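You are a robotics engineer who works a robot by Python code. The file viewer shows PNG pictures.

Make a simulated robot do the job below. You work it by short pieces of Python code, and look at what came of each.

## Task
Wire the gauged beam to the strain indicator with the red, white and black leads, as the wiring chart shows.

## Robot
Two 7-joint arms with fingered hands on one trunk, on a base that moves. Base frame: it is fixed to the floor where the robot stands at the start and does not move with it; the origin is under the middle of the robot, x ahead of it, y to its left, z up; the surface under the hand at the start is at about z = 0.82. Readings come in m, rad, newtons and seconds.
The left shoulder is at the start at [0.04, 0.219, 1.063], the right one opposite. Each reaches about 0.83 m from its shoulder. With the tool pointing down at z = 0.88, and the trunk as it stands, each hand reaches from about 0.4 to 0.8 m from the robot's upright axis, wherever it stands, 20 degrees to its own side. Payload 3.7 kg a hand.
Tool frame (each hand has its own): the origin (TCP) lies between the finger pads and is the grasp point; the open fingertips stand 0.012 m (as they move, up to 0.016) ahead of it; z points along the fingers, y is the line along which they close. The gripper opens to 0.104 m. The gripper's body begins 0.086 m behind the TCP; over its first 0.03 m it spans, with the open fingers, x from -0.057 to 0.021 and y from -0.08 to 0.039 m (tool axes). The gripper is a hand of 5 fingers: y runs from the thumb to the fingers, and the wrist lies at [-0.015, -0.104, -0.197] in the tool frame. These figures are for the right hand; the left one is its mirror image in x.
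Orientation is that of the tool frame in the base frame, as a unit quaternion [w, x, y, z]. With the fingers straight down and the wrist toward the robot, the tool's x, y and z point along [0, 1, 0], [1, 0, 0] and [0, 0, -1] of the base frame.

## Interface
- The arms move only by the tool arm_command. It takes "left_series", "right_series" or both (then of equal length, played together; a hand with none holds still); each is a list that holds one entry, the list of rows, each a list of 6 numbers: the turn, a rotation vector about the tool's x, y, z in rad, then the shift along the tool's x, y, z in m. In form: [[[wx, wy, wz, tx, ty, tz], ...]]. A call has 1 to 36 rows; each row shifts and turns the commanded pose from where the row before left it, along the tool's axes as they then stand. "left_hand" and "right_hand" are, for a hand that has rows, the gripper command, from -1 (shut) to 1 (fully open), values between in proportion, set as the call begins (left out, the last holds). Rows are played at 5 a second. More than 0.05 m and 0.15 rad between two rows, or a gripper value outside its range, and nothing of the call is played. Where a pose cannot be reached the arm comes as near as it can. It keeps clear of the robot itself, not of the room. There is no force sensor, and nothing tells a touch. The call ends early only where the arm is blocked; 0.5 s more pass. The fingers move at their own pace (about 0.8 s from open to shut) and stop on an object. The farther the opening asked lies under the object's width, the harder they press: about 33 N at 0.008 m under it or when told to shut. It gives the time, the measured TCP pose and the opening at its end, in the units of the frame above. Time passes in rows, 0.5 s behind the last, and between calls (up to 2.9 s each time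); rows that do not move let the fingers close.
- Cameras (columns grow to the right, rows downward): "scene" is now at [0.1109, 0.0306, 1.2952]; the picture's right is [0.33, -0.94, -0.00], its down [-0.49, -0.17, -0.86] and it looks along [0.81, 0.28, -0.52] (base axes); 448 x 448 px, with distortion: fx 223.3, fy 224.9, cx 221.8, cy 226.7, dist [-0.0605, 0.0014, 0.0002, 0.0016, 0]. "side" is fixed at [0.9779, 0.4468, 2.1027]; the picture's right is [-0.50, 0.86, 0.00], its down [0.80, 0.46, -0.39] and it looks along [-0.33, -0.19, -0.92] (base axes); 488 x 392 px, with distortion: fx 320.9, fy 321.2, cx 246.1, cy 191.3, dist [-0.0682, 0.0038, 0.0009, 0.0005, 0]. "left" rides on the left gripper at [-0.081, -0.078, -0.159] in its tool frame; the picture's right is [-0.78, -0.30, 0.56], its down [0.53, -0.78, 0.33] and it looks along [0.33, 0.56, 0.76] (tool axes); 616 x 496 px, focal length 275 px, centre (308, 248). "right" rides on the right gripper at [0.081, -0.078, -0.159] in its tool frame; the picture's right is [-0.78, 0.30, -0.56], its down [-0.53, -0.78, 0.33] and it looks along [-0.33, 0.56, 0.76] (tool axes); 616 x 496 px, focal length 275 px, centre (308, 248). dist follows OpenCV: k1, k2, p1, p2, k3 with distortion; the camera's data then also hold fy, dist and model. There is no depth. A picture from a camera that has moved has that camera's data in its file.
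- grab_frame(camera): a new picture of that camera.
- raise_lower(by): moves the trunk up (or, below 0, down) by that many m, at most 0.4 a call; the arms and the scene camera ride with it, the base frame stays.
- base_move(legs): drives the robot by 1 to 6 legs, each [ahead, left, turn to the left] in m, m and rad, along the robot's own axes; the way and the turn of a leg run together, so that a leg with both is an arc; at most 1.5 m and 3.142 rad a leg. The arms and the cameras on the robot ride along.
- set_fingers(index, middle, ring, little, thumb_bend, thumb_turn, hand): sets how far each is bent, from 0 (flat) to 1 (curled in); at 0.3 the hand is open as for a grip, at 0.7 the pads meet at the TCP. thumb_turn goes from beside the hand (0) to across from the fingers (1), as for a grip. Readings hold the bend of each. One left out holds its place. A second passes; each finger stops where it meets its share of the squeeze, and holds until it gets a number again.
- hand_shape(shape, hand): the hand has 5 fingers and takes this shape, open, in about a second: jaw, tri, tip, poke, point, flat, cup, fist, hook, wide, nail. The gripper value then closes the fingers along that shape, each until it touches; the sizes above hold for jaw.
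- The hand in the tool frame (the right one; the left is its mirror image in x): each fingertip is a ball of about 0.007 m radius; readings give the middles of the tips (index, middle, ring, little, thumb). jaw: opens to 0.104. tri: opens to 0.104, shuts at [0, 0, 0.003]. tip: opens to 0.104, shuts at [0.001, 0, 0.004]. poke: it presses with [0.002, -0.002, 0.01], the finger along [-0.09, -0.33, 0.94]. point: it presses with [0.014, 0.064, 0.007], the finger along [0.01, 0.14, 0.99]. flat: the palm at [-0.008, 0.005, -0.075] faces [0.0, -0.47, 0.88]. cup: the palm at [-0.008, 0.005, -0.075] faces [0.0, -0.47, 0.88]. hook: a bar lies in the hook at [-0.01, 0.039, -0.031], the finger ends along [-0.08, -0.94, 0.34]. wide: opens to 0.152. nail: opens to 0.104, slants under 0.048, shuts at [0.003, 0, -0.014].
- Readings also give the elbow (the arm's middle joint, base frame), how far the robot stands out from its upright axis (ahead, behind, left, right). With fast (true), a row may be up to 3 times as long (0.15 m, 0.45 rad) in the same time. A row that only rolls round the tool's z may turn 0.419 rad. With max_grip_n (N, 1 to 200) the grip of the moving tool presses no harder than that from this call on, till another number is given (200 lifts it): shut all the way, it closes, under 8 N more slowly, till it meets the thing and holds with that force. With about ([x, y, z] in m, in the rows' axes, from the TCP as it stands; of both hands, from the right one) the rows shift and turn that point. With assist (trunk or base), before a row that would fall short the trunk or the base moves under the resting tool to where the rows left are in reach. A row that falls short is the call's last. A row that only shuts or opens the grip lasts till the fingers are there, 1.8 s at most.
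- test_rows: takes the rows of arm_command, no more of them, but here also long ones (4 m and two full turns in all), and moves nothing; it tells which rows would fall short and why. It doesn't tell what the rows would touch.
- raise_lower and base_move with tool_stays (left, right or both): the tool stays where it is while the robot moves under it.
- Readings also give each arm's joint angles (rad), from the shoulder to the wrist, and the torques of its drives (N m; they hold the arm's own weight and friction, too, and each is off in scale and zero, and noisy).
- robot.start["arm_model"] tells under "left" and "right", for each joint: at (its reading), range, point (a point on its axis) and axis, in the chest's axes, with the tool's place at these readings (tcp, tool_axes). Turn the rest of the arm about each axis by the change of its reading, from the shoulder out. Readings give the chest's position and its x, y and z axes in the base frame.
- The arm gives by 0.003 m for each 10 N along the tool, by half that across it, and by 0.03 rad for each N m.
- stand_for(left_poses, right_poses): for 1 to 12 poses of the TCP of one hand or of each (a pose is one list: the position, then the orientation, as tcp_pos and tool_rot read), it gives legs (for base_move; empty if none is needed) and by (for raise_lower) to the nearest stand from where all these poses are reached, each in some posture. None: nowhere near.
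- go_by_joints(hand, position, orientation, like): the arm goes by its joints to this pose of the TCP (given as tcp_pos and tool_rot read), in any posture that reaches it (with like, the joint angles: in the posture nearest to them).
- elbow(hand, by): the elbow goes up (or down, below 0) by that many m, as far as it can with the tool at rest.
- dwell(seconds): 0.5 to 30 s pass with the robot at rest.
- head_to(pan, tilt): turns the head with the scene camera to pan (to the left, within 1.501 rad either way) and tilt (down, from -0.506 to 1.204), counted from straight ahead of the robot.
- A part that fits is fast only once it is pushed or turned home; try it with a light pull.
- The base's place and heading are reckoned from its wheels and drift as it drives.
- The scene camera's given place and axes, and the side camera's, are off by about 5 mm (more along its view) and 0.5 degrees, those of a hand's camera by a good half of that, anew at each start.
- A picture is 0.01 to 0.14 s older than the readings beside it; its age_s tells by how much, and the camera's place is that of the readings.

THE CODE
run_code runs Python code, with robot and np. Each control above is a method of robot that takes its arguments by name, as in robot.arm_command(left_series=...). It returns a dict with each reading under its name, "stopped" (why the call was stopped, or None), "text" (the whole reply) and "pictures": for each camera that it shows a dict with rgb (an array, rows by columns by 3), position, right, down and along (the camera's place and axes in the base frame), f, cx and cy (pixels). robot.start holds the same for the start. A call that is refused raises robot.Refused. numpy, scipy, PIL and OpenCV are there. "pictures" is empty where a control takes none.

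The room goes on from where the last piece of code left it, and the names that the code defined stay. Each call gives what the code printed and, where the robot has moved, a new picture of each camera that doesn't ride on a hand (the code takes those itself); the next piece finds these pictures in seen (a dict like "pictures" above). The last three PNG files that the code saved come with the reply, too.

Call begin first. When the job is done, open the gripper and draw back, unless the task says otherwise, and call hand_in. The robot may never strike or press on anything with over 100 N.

Request:
begin()

```text
The code runs in /workdir/runs/start0.
time: 0.0
left_tcp_pos: [0.5439, 0.2065, 1.1438]
left_tool_rot: [-0.001, 0.707, 0.707, -0.001]
left_grip_width: 0.1033
left_shape: jaw
left_bend: [0.3, 0.3, 0.3, 0.3, 0.3, 0.97]
left_fingertips: [[-0.005, 0.0585, 0.0036], [0.011, 0.059, 0.0034], [0.0274, 0.0593, -0.0001], [0.0425, 0.0568, -0.0187], [0.001, -0.0591, 0.0019]]
left_joint angles: [1.684, 0.499, -0.714, 1.438, 0.974, -2.014, 0.595]
left_joint torques: [15.32, -0.09, 4.53, 1.52, -0.4, 0.72, -0.01]
left_elbow: [0.3194, 0.3597, 1.1102]
right_tcp_pos: [0.5325, -0.2445, 1.1578]
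right_tool_rot: [0.0, 0.707, 0.707, 0.0]
right_grip_width: 0.1034
right_shape: jaw
right_bend: [0.3, 0.3, 0.3, 0.3, 0.3, 0.97]
right_fingertips: [[0.006, 0.0576, 0.0035], [-0.0107, 0.0586, 0.0042], [-0.0277, 0.0595, 0.0], [-0.0428, 0.0569, -0.0186], [0.0005, -0.0587, 0.0014]]
right_joint angles: [1.728, 0.59, -0.726, 1.433, 1.044, -2.014, 0.548]
right_joint torques: [17.46, -0.75, 2.78, 0.68, -0.65, 0.81, 0.03]
right_elbow: [0.3041, -0.3848, 1.1214]
trunk travel left (down, up): [-0.3, 0.171]
robot x, y, heading: [-0.0002, 0.0006, 0.004]
stands out: [0.621, 0.398, 0.438, 0.463]
chest position: [0.0028, -0.0015, 1.062]
chest axes: [[1.0, 0.0, -0.0024], [0.0, 1.0, 0.0002], [0.0024, -0.0002, 1.0]]
head pan, tilt: [0.337, 0.541]
at 0 s; pictures: scene, side
```

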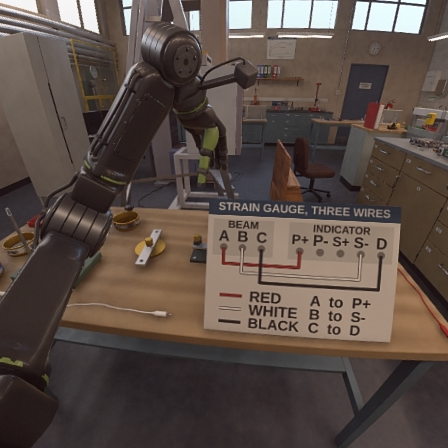

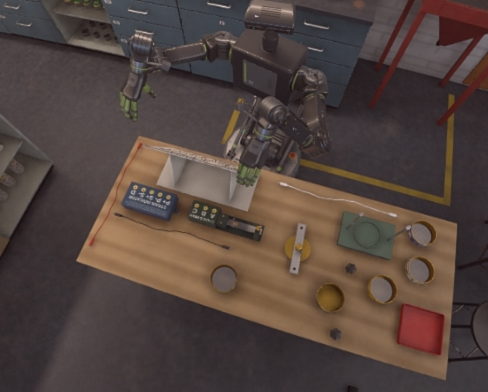

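```python
import numpy as np, cv2, os
from PIL import Image
print(robot.start.keys())
print(os.getcwd())
for k,v in robot.start['pictures'].items():
    print(k, {a:(b if a!='rgb' else b.shape) for a,b in v.items()})
def save(img,name,scale=1,crop=None):
    if isinstance(img,dict): img=img['rgb']
    if crop is not None:
        x0,y0,x1,y1=crop; img=img[y0:y1,x0:x1]
    img=cv2.resize(img,None,fx=scale,fy=scale,interpolation=cv2.INTER_CUBIC)
    Image.fromarray(img).save(name)
save(robot.start['pictures']['side'],'a.png',4,(60,120,360,330))
l=robot.grab_frame(camera='left'); r=robot.grab_frame(camera='right')
print(l.keys()); print(l['text'])
save(l['pictures']['left'],'b.png',2); save(r['pictures']['right'],'c.png',2)
print(robot.start['arm_model'])
```

```text
dict_keys(['stopped', 'text', 'time', 'left_tcp_pos', 'left_tool_rot', 'left_grip_width', 'left_shape', 'left_bend', 'left_fingertips', 'left_joint angles', 'left_joint torques', 'left_elbow', 'right_tcp_pos', 'right_tool_rot', 'right_grip_width', 'right_shape', 'right_bend', 'right_fingertips', 'right_joint angles', 'right_joint torques', 'right_elbow', 'trunk travel left (down, up)', 'robot x, y, heading', 'stands out', 'chest position', 'chest axes', 'head pan, tilt', 'pictures', 'arm_model'])
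/workdir/runs/start0
scene {'position': array([0.1109, 0.0306, 1.2952]), 'right': array([ 3.313e-01, -9.435e-01, -9.000e-04]), 'down': array([-0.4878, -0.1704, -0.8562]), 'along': array([ 0.8077,  0.2841, -0.5167]), 'f': 223.3, 'cx': 221.8, 'cy': 226.7, 'fy': 224.9, 'dist': array([-0.0605,  0.0014,  0.0002,  0.0016,  0.    ]), 'model': 'radial', 'age_s': 0.033, 'rgb': (448, 448, 3)}
right {'position': array([ 0.4563, -0.1634,  1.3162]), 'right': array([ 0.2949, -0.7764,  0.557 ]), 'down': array([-0.7781, -0.5335, -0.3317]), 'along': array([ 0.5547, -0.3355, -0.7614]), 'f': 275.4, 'cx': 308.0, 'cy': 248.0, 'age_s': 0.045, 'rgb': (496, 616, 3)}
left {'position': array([0.4674, 0.1261, 1.3025]), 'right': array([-0.2953, -0.776 , -0.5573]), 'down': array([-0.7775,  0.5342, -0.3318]), 'along': array([ 0.5552,  0.3353, -0.7611]), 'f': 275.4, 'cx': 308.0, 'cy': 248.0, 'age_s': 0.045, 'rgb': (496, 616, 3)}
side {'position': array([0.9779, 0.4468, 2.1027]), 'right': array([-0.5032,  0.8642,  0.    ]), 'down': array([ 0.7972,  0.4642, -0.3859]), 'along': array([-0.3335, -0.1942, -0.9225]), 'f': 320.9, 'cx': 246.1, 'cy': 191.3, 'fy': 321.2, 'dist': array([-0.0682,  0.0038,  0.0009,  0.0005,  0.    ]), 'model': 'radial', 'age_s': 0.028, 'rgb': (392, 488, 3)}
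dict_keys(['stopped', 'text', 'taken', 'pictures'])
taken
{'left': {'at': [1.68459, 0.49882, -0.71401, 1.43867, 0.97459, -2.01359, 0.59586], 'range': [[-1.15192, 2.96706], [-0.40143, 2.56563], [-2.56563, 2.56563], [0.03491, 2.51327], [-2.86234, 2.86234], [-2.00713, 2.00713], [-3.00197, 3.00197]], 'point': [[0.0375, 0.1508, 0.0007], [0.0375, 0.2193, 0.0006], [0.1205, 0.2648, 0.0103], [0.3186, 0.3595, 0.0486], [0.3669, 0.323, 0.1229], [0.4339, 0.2221, 0.2809], [0.4671, 0.2221, 0.2371]], 'axis': [[0.0, -1.0, 0.0002], [-0.1158, 0.0002, 0.9933], [-0.8723, -0.4783, -0.1017], [0.4349, -0.6638, -0.6085], [-0.3365, 0.507, -0.7935], [-0.4469, -0.8277, -0.3393], [-0.6048, 0.0, 0.7964]], 'slides': [False, False, False, False, False, False, False], 'tcp': [0.5391, 0.2071, 0.0841], 'tool_axes': [[0.0, 1.0, -0.0001], [1.0, 0.0, 0.0037], [0.0037, -0.0001, -1.0]]}, 'right': {'at': [1.7284, 0.5894, -0.72588, 1.43239, 1.04388, -2.01341, 0.54734], 'range': [[-1.15192, 2.96706], [-0.40143, 2.56563], [-2.56563, 2.56563], [0.03491, 2.51327], [-2.86234, 2.86234], [-2.00713, 2.00713], [-3.00197, 3.00197]], 'point': [[0.0375, -0.1505, 0.0007], [0.0375, -0.219, 0.0007], [0.1156, -0.2719, 0.0133], [0.3027, -0.3842, 0.0587], [0.3516, -0.3527, 0.1348], [0.4225, -0.2592, 0.2957], [0.4558, -0.2592, 0.2519]], 'axis': [[0.0, -1.0, 0.0002], [0.1594, -0.0002, -0.9872], [0.8207, -0.5558, 0.1326], [-0.5162, -0.6217, 0.5891], [0.3559, 0.4699, 0.8078], [0.4138, -0.8543, 0.3147], [0.6048, -0.0004, -0.7964]], 'slides': [False, False, False, False, False, False, False], 'tcp': [0.5277, -0.2442, 0.0988], 'tool_axes': [[0.0008, 1.0, 0.0001], [1.0, -0.0008, 0.0038], [0.0038, 0.0001, -1.0]]}}
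at 0 s; pictures: a.png, b.png, c.png
```

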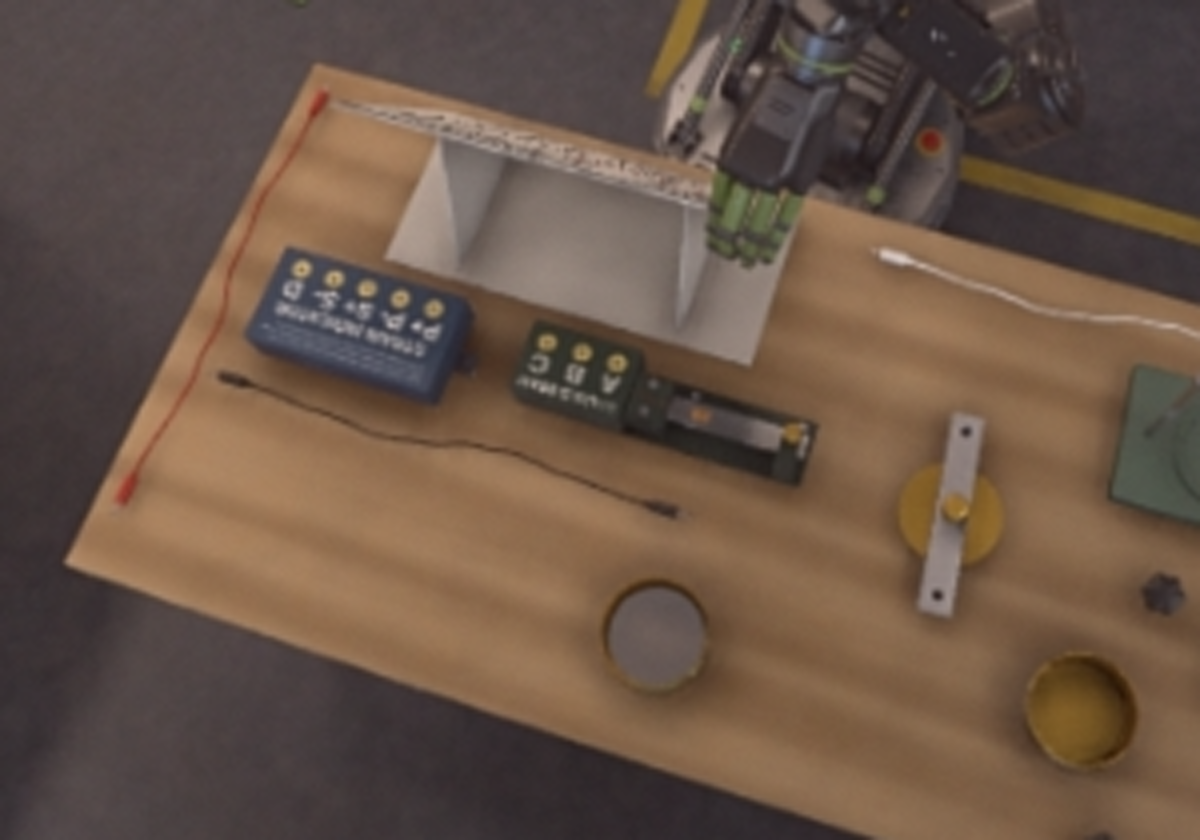

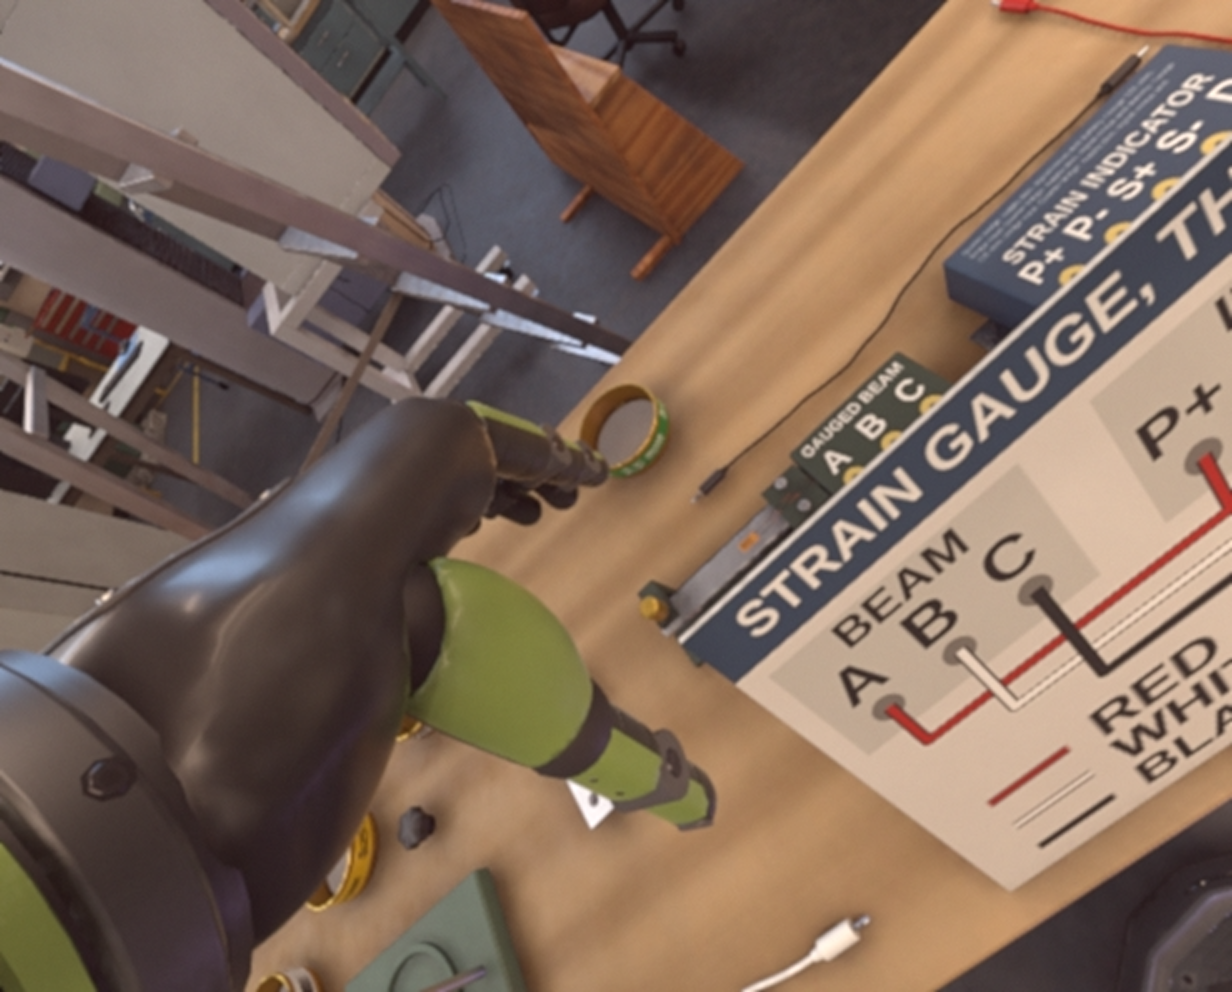

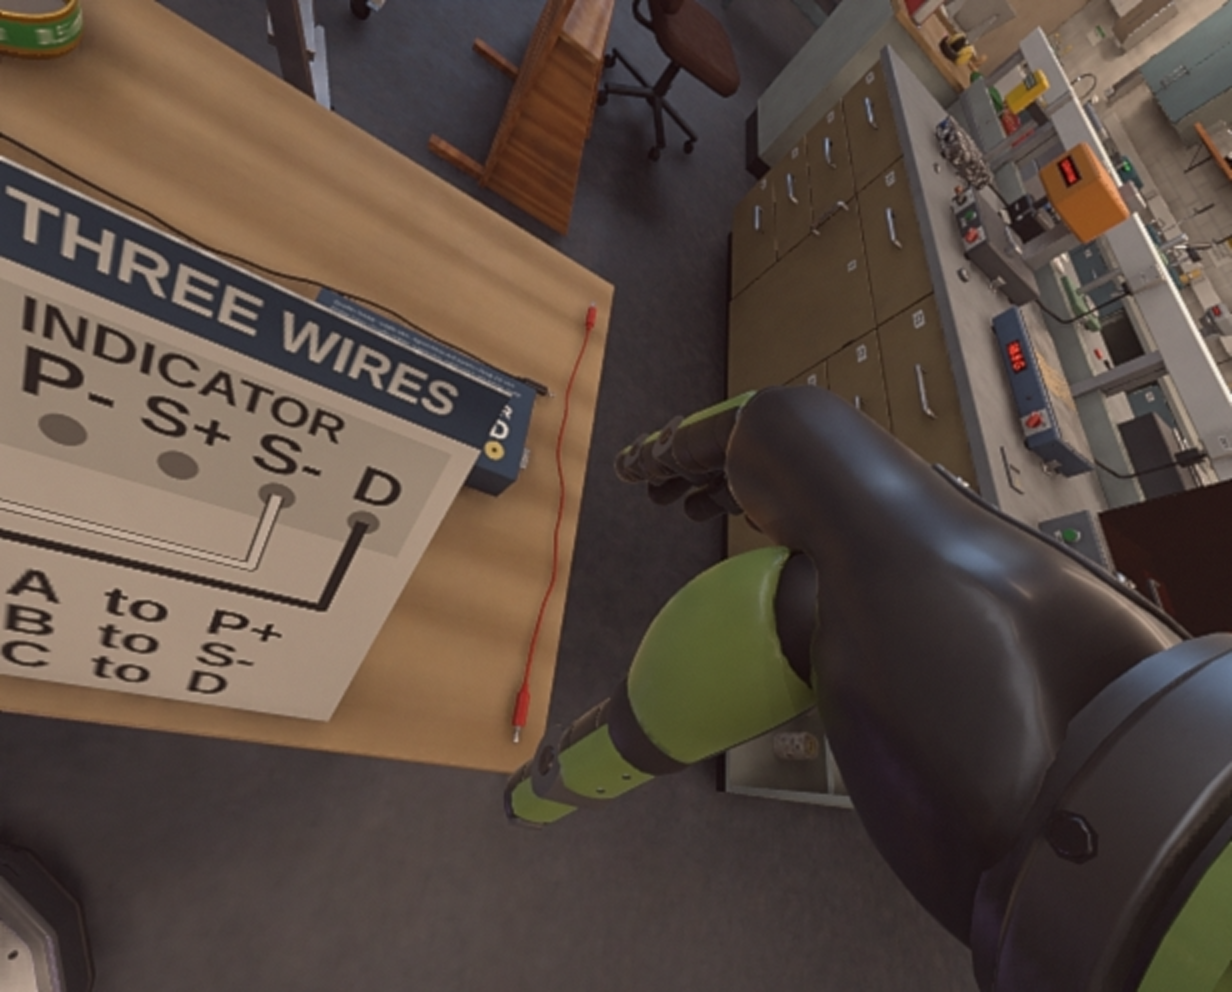

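```python
from scipy.spatial.transform import Rotation as Rot
np.set_printoptions(precision=4,suppress=True,linewidth=160)
def ray(p,u,v):
    fx=p['f']; fy=p.get('fy',fx)
    if 'dist' in p and p['dist'] is not None:
        K=np.array([[fx,0,p['cx']],[0,fy,p['cy']],[0,0,1.]])
        x,y=cv2.undistortPoints(np.array([[[u,v]]],float),K,np.array(p['dist'],float))[0,0]
    else:
        x=(u-p['cx'])/fx; y=(v-p['cy'])/fy
    d=x*np.array(p['right'])+y*np.array(p['down'])+np.array(p['along'])
    return np.array(p['position'],float), d/np.linalg.norm(d)
def onz(p,u,v,z):
    o,d=ray(p,u,v); return o+d*(z-o[2])/d[2]
def proj(p,X):
    X=np.array(X,float)-p['position']
    c=np.array([X@p['right'],X@p['down'],X@p['along']])
    x,y=c[0]/c[2],c[1]/c[2]
    fx=p['f']; fy=p.get('fy',fx)
    if 'dist' in p and p['dist'] is not None:
        k1,k2,p1,p2,k3=p['dist']; r2=x*x+y*y; s=1+k1*r2+k2*r2*r2+k3*r2**3
        x,y=x*s+2*p1*x*y+p2*(r2+2*x*x), y*s+p1*(r2+2*y*y)+2*p2*x*y
    return np.array([fx*x+p['cx'],fy*y+p['cy']])
def tri(obs):
    A=np.zeros((3,3));b=np.zeros(3)
    for p,u,v in obs:
        o,d=ray(p,u,v); M=np.eye(3)-np.outer(d,d); A+=M; b+=M@o
    X=np.linalg.solve(A,b)
    return X,[np.round(proj(p,X)-[u,v],1) for p,u,v in obs]
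S0=robot.start['pictures']['side']; H0=robot.start['pictures']['scene']; L0=l['pictures']['left']; R0=r['pictures']['right']
def s(u,v): return (S0,60+(u+.5)/4-.5,120+(v+.5)/4-.5)
def h(p,u,v): return (p,(u+.5)/2-.5,(v+.5)/2-.5)
print('table corner far right',tri([s(66,562),h(R0,612,287)]))
print('red near plug',tri([s(319,101),h(R0,521,708)]))
print('red far plug',tri([s(127,490),h(R0,591,318),h(L0,1018,5)]))
print('D',tri([s(301,269),h(R0,494,451)]))
print('A',tri([s(618,362),h(L0,853,476)]))
print('P+',tri([s(434,308),h(L0,1072,276)]))
print('black L',tri([s(662,510),h(L0,713,482)]))
print('black R',tri([s(235,380),h(L0,1122,73),h(R0,537,386)]))
print('white R',tri([s(895,259),h(L0,838,938),(H0,162,314)]))
print('chart top left',tri([(H0,209,199),h(L0,680,640)]))
print('chart top right',tri([(H0,402,205),h(R0,510,393)]))
print('chart bottom left',tri([(H0,205,329),h(L0,1010,890)]))
print('chart bottom right',tri([(H0,391,342),h(R0,329,720)]))
for n,(u,v) in dict(tc1=(137,137),tc2=(77,260),tc3=(446,377),tc4=(458,222),whiteL=(391,214),chartb1=(157,185),chartb2=(247,211)).items():
    print(n,onz(S0,u,v,0.82))
save(S0,'a.png',3)
save(H0,'b.png',3)
```

```text
table corner far right (array([ 1.1223, -0.2657,  0.8165]), [array([1. , 0.3]), array([1.4, 0.1])])
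red near plug (array([ 0.5607, -0.3705,  0.8177]), [array([0.4, 0.1]), array([ 1., -0.])])
red far plug (array([ 1.031 , -0.2575,  0.8263]), [array([ 0.3, -0.2]), array([ 1.2, -0. ]), array([-1. ,  1.4])])
D (array([ 0.7492, -0.2286,  0.8653]), [array([0.7, 0.1]), array([1.6, 0. ])])
A (array([0.6687, 0.1173, 0.8686]), [array([0.3, 0.1]), array([ 0.4, -0.6])])
P+ (array([ 0.7155, -0.0813,  0.8683]), [array([-0., -0.]), array([ 0., -0.])])
black L (array([0.7669, 0.229 , 0.819 ]), [array([0.7, 0.1]), array([ 0.8, -1.2])])
black R (array([ 0.8794, -0.2381,  0.8264]), [array([-0.3, -0.6]), array([-2.4,  2.2]), array([0.5, 0. ])])
white R (array([0.4007, 0.2986, 0.8192]), [array([-0.2, -0.7]), array([-0.8, -5.1]), array([-2. ,  0.5])])
chart top left (array([0.5432, 0.2155, 1.0862]), [array([-0.8, -0.3]), array([ 1.7, -1.3])])
chart top right (array([ 0.6258, -0.1887,  1.101 ]), [array([-1.5, -0.9]), array([1.3, 3.1])])
chart bottom left (array([0.3966, 0.1774, 0.8273]), [array([-1.7, -0.3]), array([ 2.7, -2. ])])
chart bottom right (array([ 0.4883, -0.226 ,  0.8399]), [array([-2.1, -1.2]), array([1.5, 2.5])])
tc1 [ 0.5333 -0.4077  0.82  ]
tc2 [ 1.1208 -0.2652  0.82  ]
tc3 [0.7799 1.1724 0.82  ]
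tc4 [0.1794 1.0342 0.82  ]
whiteL [0.2936 0.7635 0.82  ]
chartb1 [ 0.6852 -0.1767  0.82  ]
chartb2 [0.5902 0.2254 0.82  ]
at 0 s; pictures: a.png, b.png
```

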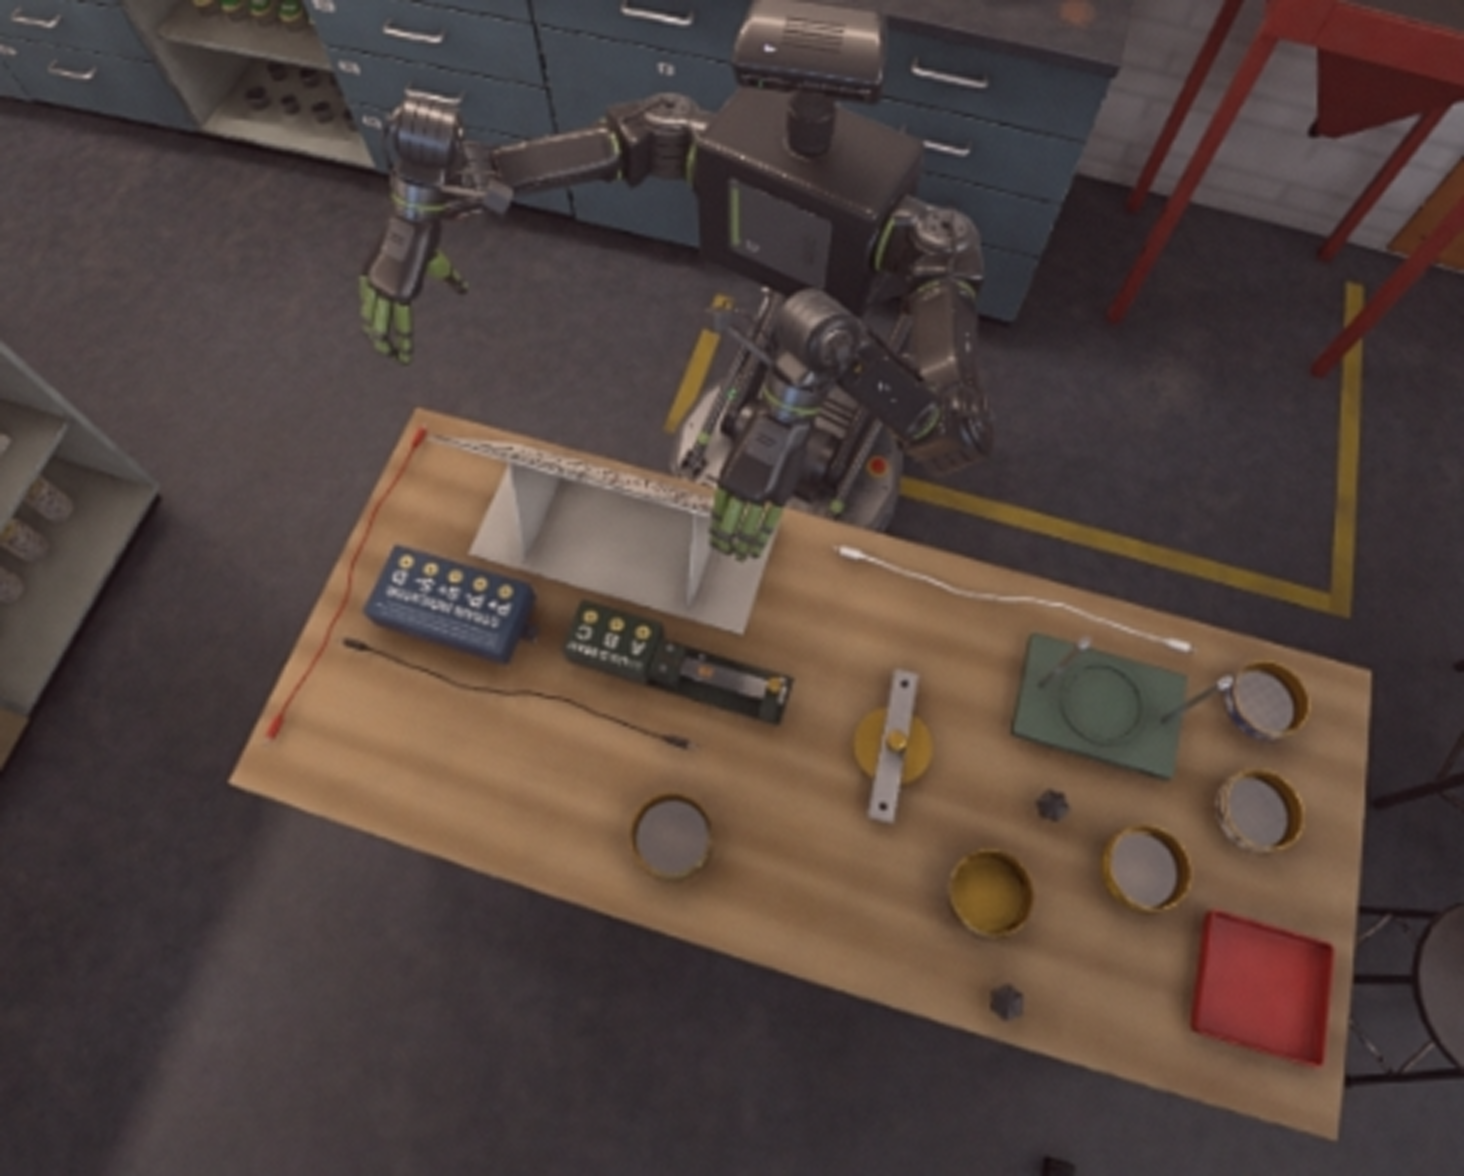

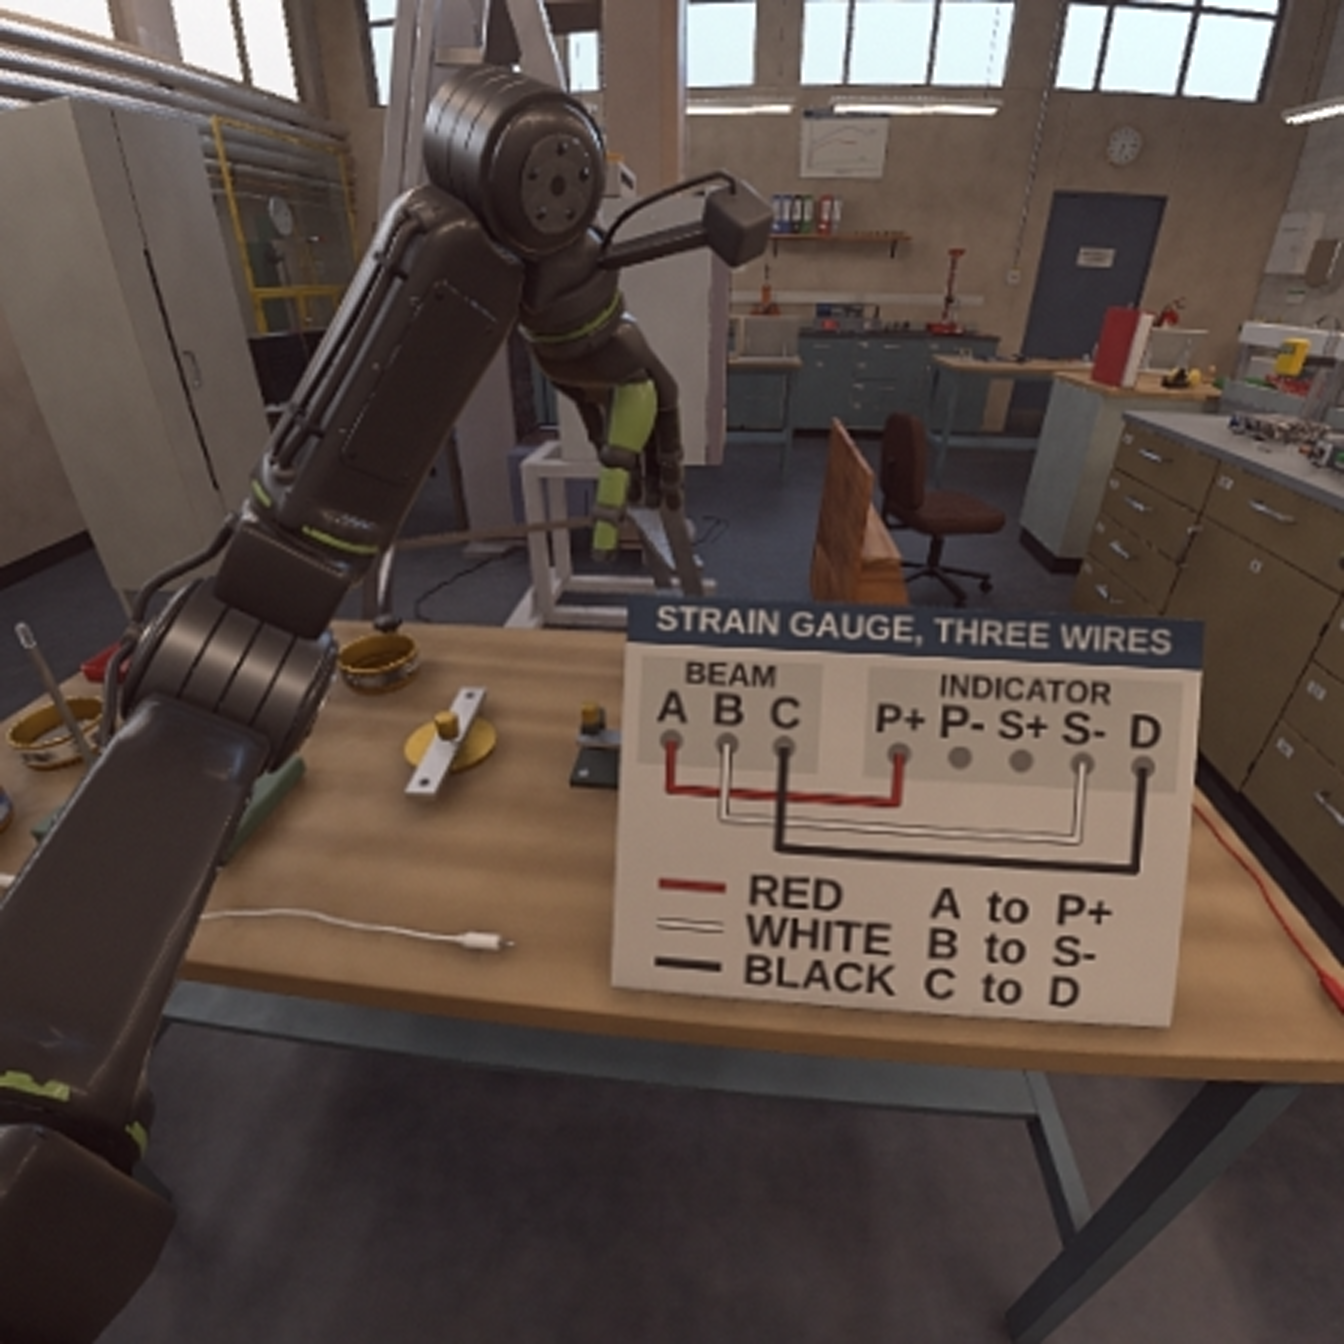

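```python
pics=[]
for pan,tilt in [(-0.7,0.7),(-1.45,0.7),(1.3,0.7)]:
    o=robot.head_to(pan=pan,tilt=tilt)
    p=o['pictures'].get('scene') or robot.grab_frame(camera='scene')['pictures']['scene']
    pics.append(p)
for p,n in zip(pics,'abc'): save(p,n+'.png',2)
print(o['text'])
for n,(u,v) in dict(cab_corner=(159/3,492/3),cab2=(0,770/3),cab3=(0,340/3),blue1=(1018/3,320/3),blue2=(200/3,135/3),red1=(1115/3,320/3),red2=(1318/3,372/3),ladder=(1058/3,1165/3),stool=(1375/3,803/3)).items():
    print(n,onz(S0,u,v,0.0))
```

```text
time: 6.0
left_tcp_pos: [0.5437, 0.2065, 1.1437]
left_tool_rot: [-0.001, 0.707, 0.707, -0.001]
left_grip_width: 0.1033
left_shape: jaw
left_bend: [0.3, 0.3, 0.3, 0.3, 0.3, 0.97]
left_fingertips: [[-0.005, 0.0585, 0.0036], [0.011, 0.059, 0.0034], [0.0274, 0.0593, -0.0001], [0.0425, 0.0568, -0.0187], [0.001, -0.0591, 0.0019]]
left_joint angles: [1.684, 0.499, -0.714, 1.438, 0.976, -2.014, 0.595]
left_joint torques: [15.01, -0.35, 4.35, 1.4, -0.39, 0.69, -0.11]
left_elbow: [0.3194, 0.3597, 1.1102]
right_tcp_pos: [0.5325, -0.2441, 1.1577]
right_tool_rot: [0.0, 0.707, 0.707, 0.0]
right_grip_width: 0.1034
right_shape: jaw
right_bend: [0.3, 0.3, 0.3, 0.3, 0.3, 0.97]
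right_fingertips: [[0.006, 0.0576, 0.0035], [-0.0107, 0.0586, 0.0042], [-0.0277, 0.0595, 0.0], [-0.0428, 0.0569, -0.0186], [0.0005, -0.0587, 0.0014]]
right_joint angles: [1.728, 0.588, -0.726, 1.431, 1.044, -2.014, 0.548]
right_joint torques: [17.4, -0.61, 2.67, 0.97, -0.61, 0.87, 0.03]
right_elbow: [0.3076, -0.3827, 1.1198]
trunk travel left (down, up): [-0.3, 0.171]
robot x, y, heading: [-0.0002, 0.0006, 0.004]
stands out: [0.62, 0.398, 0.438, 0.463]
chest position: [0.0028, -0.0014, 1.062]
chest axes: [[1.0, 0.0, -0.0023], [0.0, 1.0, 0.0001], [0.0023, -0.0001, 1.0]]
head pan, tilt: [1.299, 0.7]
cab_corner [ 0.7598 -1.3738  0.    ]
cab2 [ 1.4815 -1.2076  0.    ]
cab3 [ 0.6417 -2.1296  0.    ]
blue1 [-0.8017  0.2822  0.    ]
blue2 [-0.213  -2.1616  0.    ]
red1 [-0.9396  0.5106  0.    ]
red2 [-1.0706  1.0505  0.    ]
ladder [0.9763 1.1612 0.    ]
stool [-0.0185  1.5034  0.    ]
at 6 s; pictures: scene, side, a.png, b.png, c.png
```

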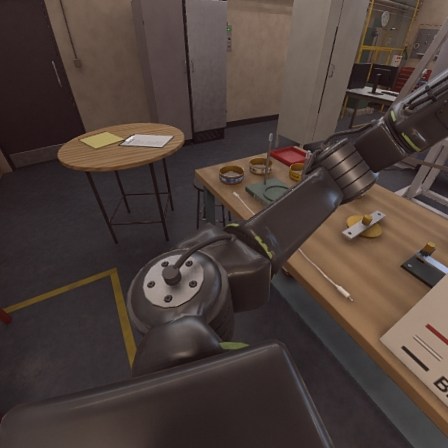

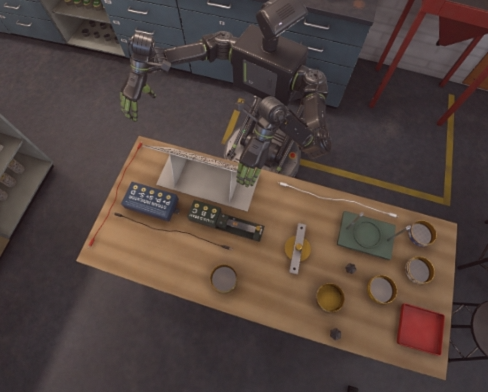

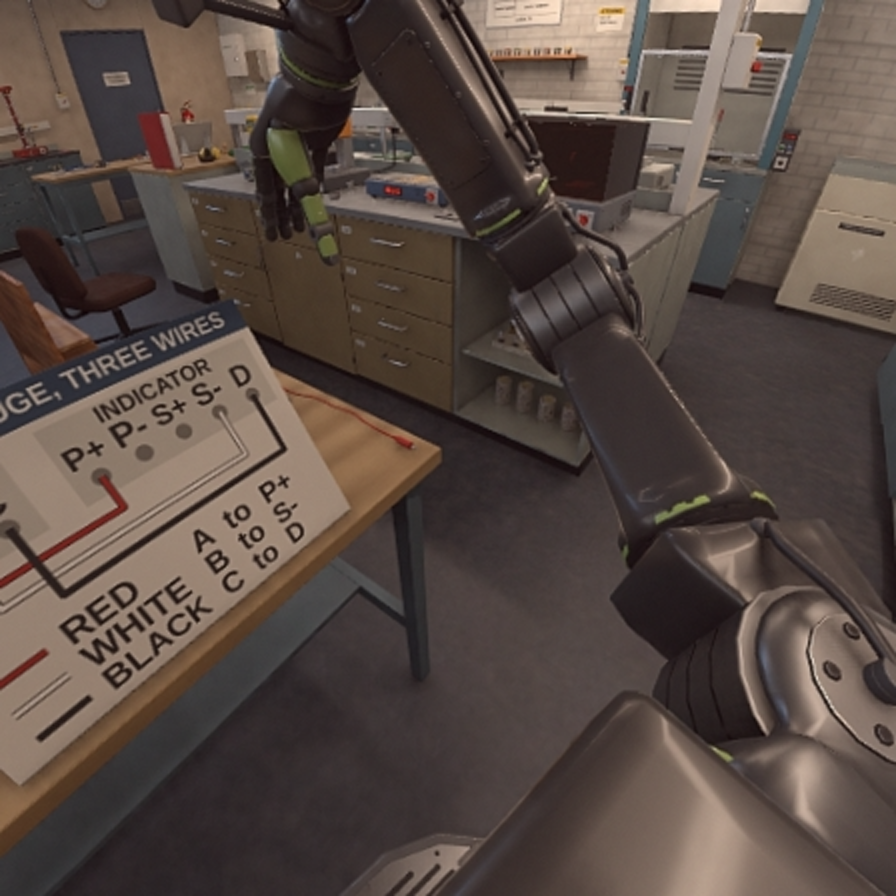

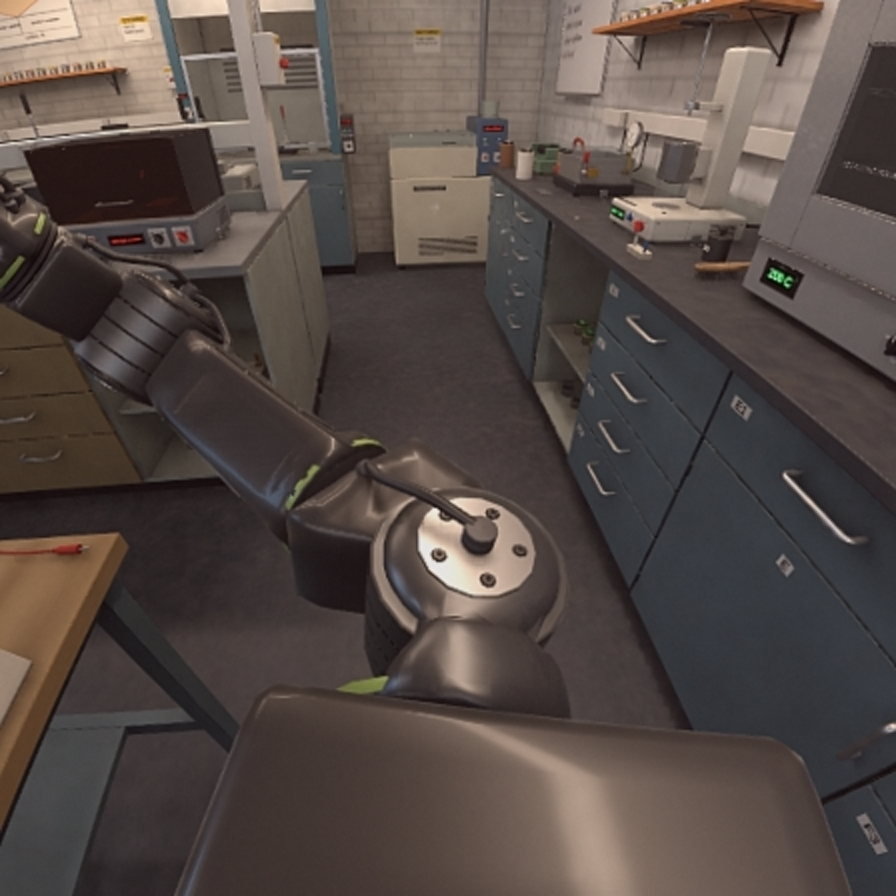

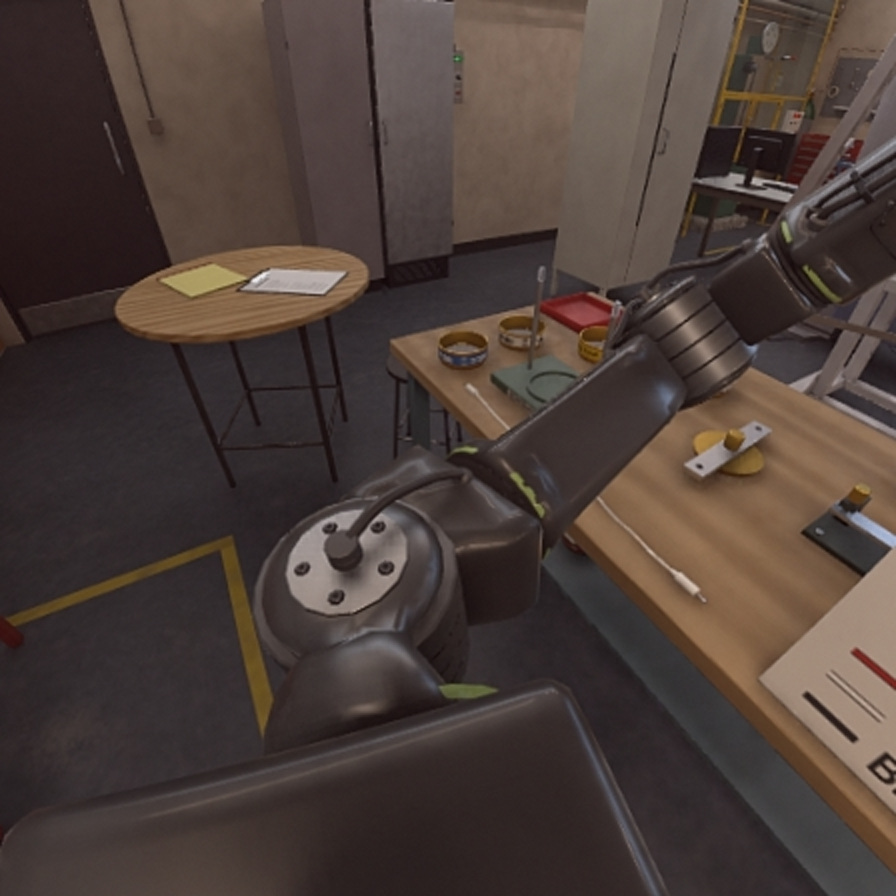

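```python
TO=np.array([0.5333,-0.4077]); ang=np.arctan2(0.1425/0.6045+0,0.5875/0.6045)
ang=np.deg2rad(13.65); U=np.array([np.cos(ang),np.sin(ang)]); V=np.array([-np.sin(ang),np.cos(ang)])
def uv(X): d=np.array(X[:2])-TO; return np.array([d@U,d@V]+list(X[2:]))
def xy(u,v,z=None):
    p=TO+u*U+v*V
    return p if z is None else np.array([p[0],p[1],z])
for n,a in dict(lect1=h(R0,432,143),lect2=h(R0,478,42),lect3=h(L0,640,272),lect4=h(L0,567,217),lect5=h(R0,565,235),ladR=h(R0,310,100),ladL=h(L0,630,360),cab=h(R0,728,790),cab2=h(R0,728,240),chair=h(R0,655,155)).items():
    print(n,uv(onz(*a,0.0)))
print('robot',uv([0,0]))
for sh in ['tip','nail','tri']:
    o=robot.hand_shape(shape=sh,hand='right')
    print(sh,o['right_bend'],o['right_fingertips'],o['right_grip_width'])
    for g in [0,-0.5,-0.75,-1]:
        o=robot.arm_command(right_series=[[[0]*6]*2],right_hand=g)
        print('  ',g,o['right_bend'],o['right_fingertips'],o['right_grip_width'])
    save(robot.grab_frame(camera='right')['pictures']['right'],sh+'.png',1.5)
```

```text
lect1 [1.7578 0.3164 0.    ]
lect2 [2.4185 0.3113 0.    ]
lect3 [1.7765 0.2922 0.    ]
lect4 [2.415  0.2937 0.    ]
lect5 [ 1.7263 -0.1877  0.    ]
ladR [1.6227 0.6392 0.    ]
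ladL [1.4972 0.5416 0.    ]
cab [ 0.     -1.0236  0.    ]
cab2 [ 2.3573 -0.9905  0.    ]
chair [ 2.5651 -0.5262  0.    ]
robot [-0.422  0.522]
tip [0.31, 0.9, 0.92, 0.92, 0.3, 0.97] [[0.0015, 0.0588, 0.0031], [-0.0089, -0.003, -0.043], [-0.0251, -0.007, -0.0495], [-0.0363, -0.0085, -0.0557], [0.0005, -0.0587, 0.0014]] 0.103
   0 [0.5, 0.93, 0.95, 0.96, 0.52, 1.0] [[-0.0008, 0.0329, 0.0034], [-0.0093, -0.0037, -0.0482], [-0.025, -0.0069, -0.0556], [-0.0368, -0.0093, -0.0616], [0.0002, -0.034, 0.003]] 0.051
   -0.5 [0.6, 0.93, 0.95, 0.96, 0.61, 1.0] [[0.0004, 0.0188, 0.0032], [-0.009, -0.0037, -0.047], [-0.0247, -0.0068, -0.0548], [-0.0371, -0.0086, -0.0618], [0.0001, -0.0204, 0.0031]] 0.0252
   -0.75 [0.64, 0.93, 0.95, 0.96, 0.66, 1.0] [[0.001, 0.0128, 0.0042], [-0.009, -0.0037, -0.047], [-0.0247, -0.0068, -0.0548], [-0.0358, -0.0081, -0.0622], [0.0008, -0.0132, 0.0032]] 0.0099
   -1 [0.77, 0.96, 0.98, 0.99, 0.78, 1.0] [[0.0049, -0.0135, -0.0041], [-0.0097, -0.0035, -0.0523], [-0.0254, -0.007, -0.0596], [-0.0363, -0.0073, -0.0657], [-0.0059, 0.0077, -0.0027]] 0.0
nail [0.33, 0.93, 0.97, 0.97, 0.33, 0.98] [[-0.0003, 0.0548, 0.0029], [-0.0087, -0.004, -0.0479], [-0.0253, -0.0079, -0.0582], [-0.0362, -0.0092, -0.0631], [-0.0006, -0.0529, 0.0031]] 0.0933
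   0 [0.62, 0.93, 0.95, 0.96, 0.4, 1.0] [[0.0013, 0.0279, -0.0114], [-0.0087, -0.004, -0.0479], [-0.025, -0.0073, -0.0548], [-0.0373, -0.0082, -0.0613], [-0.0004, -0.0294, -0.0123]] 0.052
   -0.5 [0.71, 0.93, 0.95, 0.96, 0.5, 1.0] [[0.0016, 0.0199, -0.014], [-0.0089, -0.0038, -0.0478], [-0.025, -0.0073, -0.0548], [-0.0359, -0.0077, -0.0627], [0.0024, -0.0214, -0.015]] 0.0271
   -0.75 [0.74, 0.94, 0.96, 0.97, 0.5, 1.0] [[0.0037, 0.0104, -0.0154], [-0.008, -0.0037, -0.0484], [-0.0247, -0.0069, -0.0557], [-0.0359, -0.0077, -0.0627], [0.0029, -0.012, -0.0156]] 0.012
   -1 [0.77, 0.95, 0.97, 0.98, 0.51, 1.0] [[0.0054, 0.0026, -0.0144], [-0.0082, -0.0042, -0.0499], [-0.0253, -0.0062, -0.0578], [-0.0362, -0.0082, -0.0644], [0.002, -0.0068, -0.0159]] 0.0
tri [0.33, 0.36, 0.96, 0.97, 0.35, 0.99] [[0.0082, 0.0538, 0.0048], [-0.0087, 0.0519, 0.0042], [-0.0239, -0.0083, -0.0568], [-0.0362, -0.0082, -0.0644], [0.0003, -0.0556, 0.003]] 0.0937
   0 [0.5, 0.5, 0.95, 0.96, 0.5, 1.0] [[0.0098, 0.0326, 0.0039], [-0.0088, 0.0333, 0.0041], [-0.0241, -0.0065, -0.0554], [-0.0359, -0.0084, -0.0622], [-0.0003, -0.0334, 0.0038]] 0.0513
   -0.5 [0.6, 0.6, 0.95, 0.96, 0.59, 1.0] [[0.009, 0.02, 0.0038], [-0.0086, 0.0197, 0.0042], [-0.0248, -0.0069, -0.0544], [-0.0366, -0.0079, -0.0619], [0.0001, -0.0212, 0.0031]] 0.0268
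   -0.75 [0.65, 0.66, 0.95, 0.96, 0.65, 1.0] [[0.009, 0.0138, 0.0041], [-0.0088, 0.0131, 0.0037], [-0.0248, -0.0069, -0.0544], [-0.0364, -0.008, -0.0625], [0.0006, -0.0138, 0.0025]] 0.0129
   -1 [0.71, 0.72, 0.97, 0.98, 0.73, 1.0] [[0.009, 0.0012, 0.0036], [-0.0089, 0.0024, 0.0036], [-0.0247, -0.0074, -0.0591], [-0.0356, -0.0082, -0.0649], [0.0004, -0.0002, 0.0008]] 0.0
at 26 s; pictures: scene, side, tip.png, nail.png, tri.png
```

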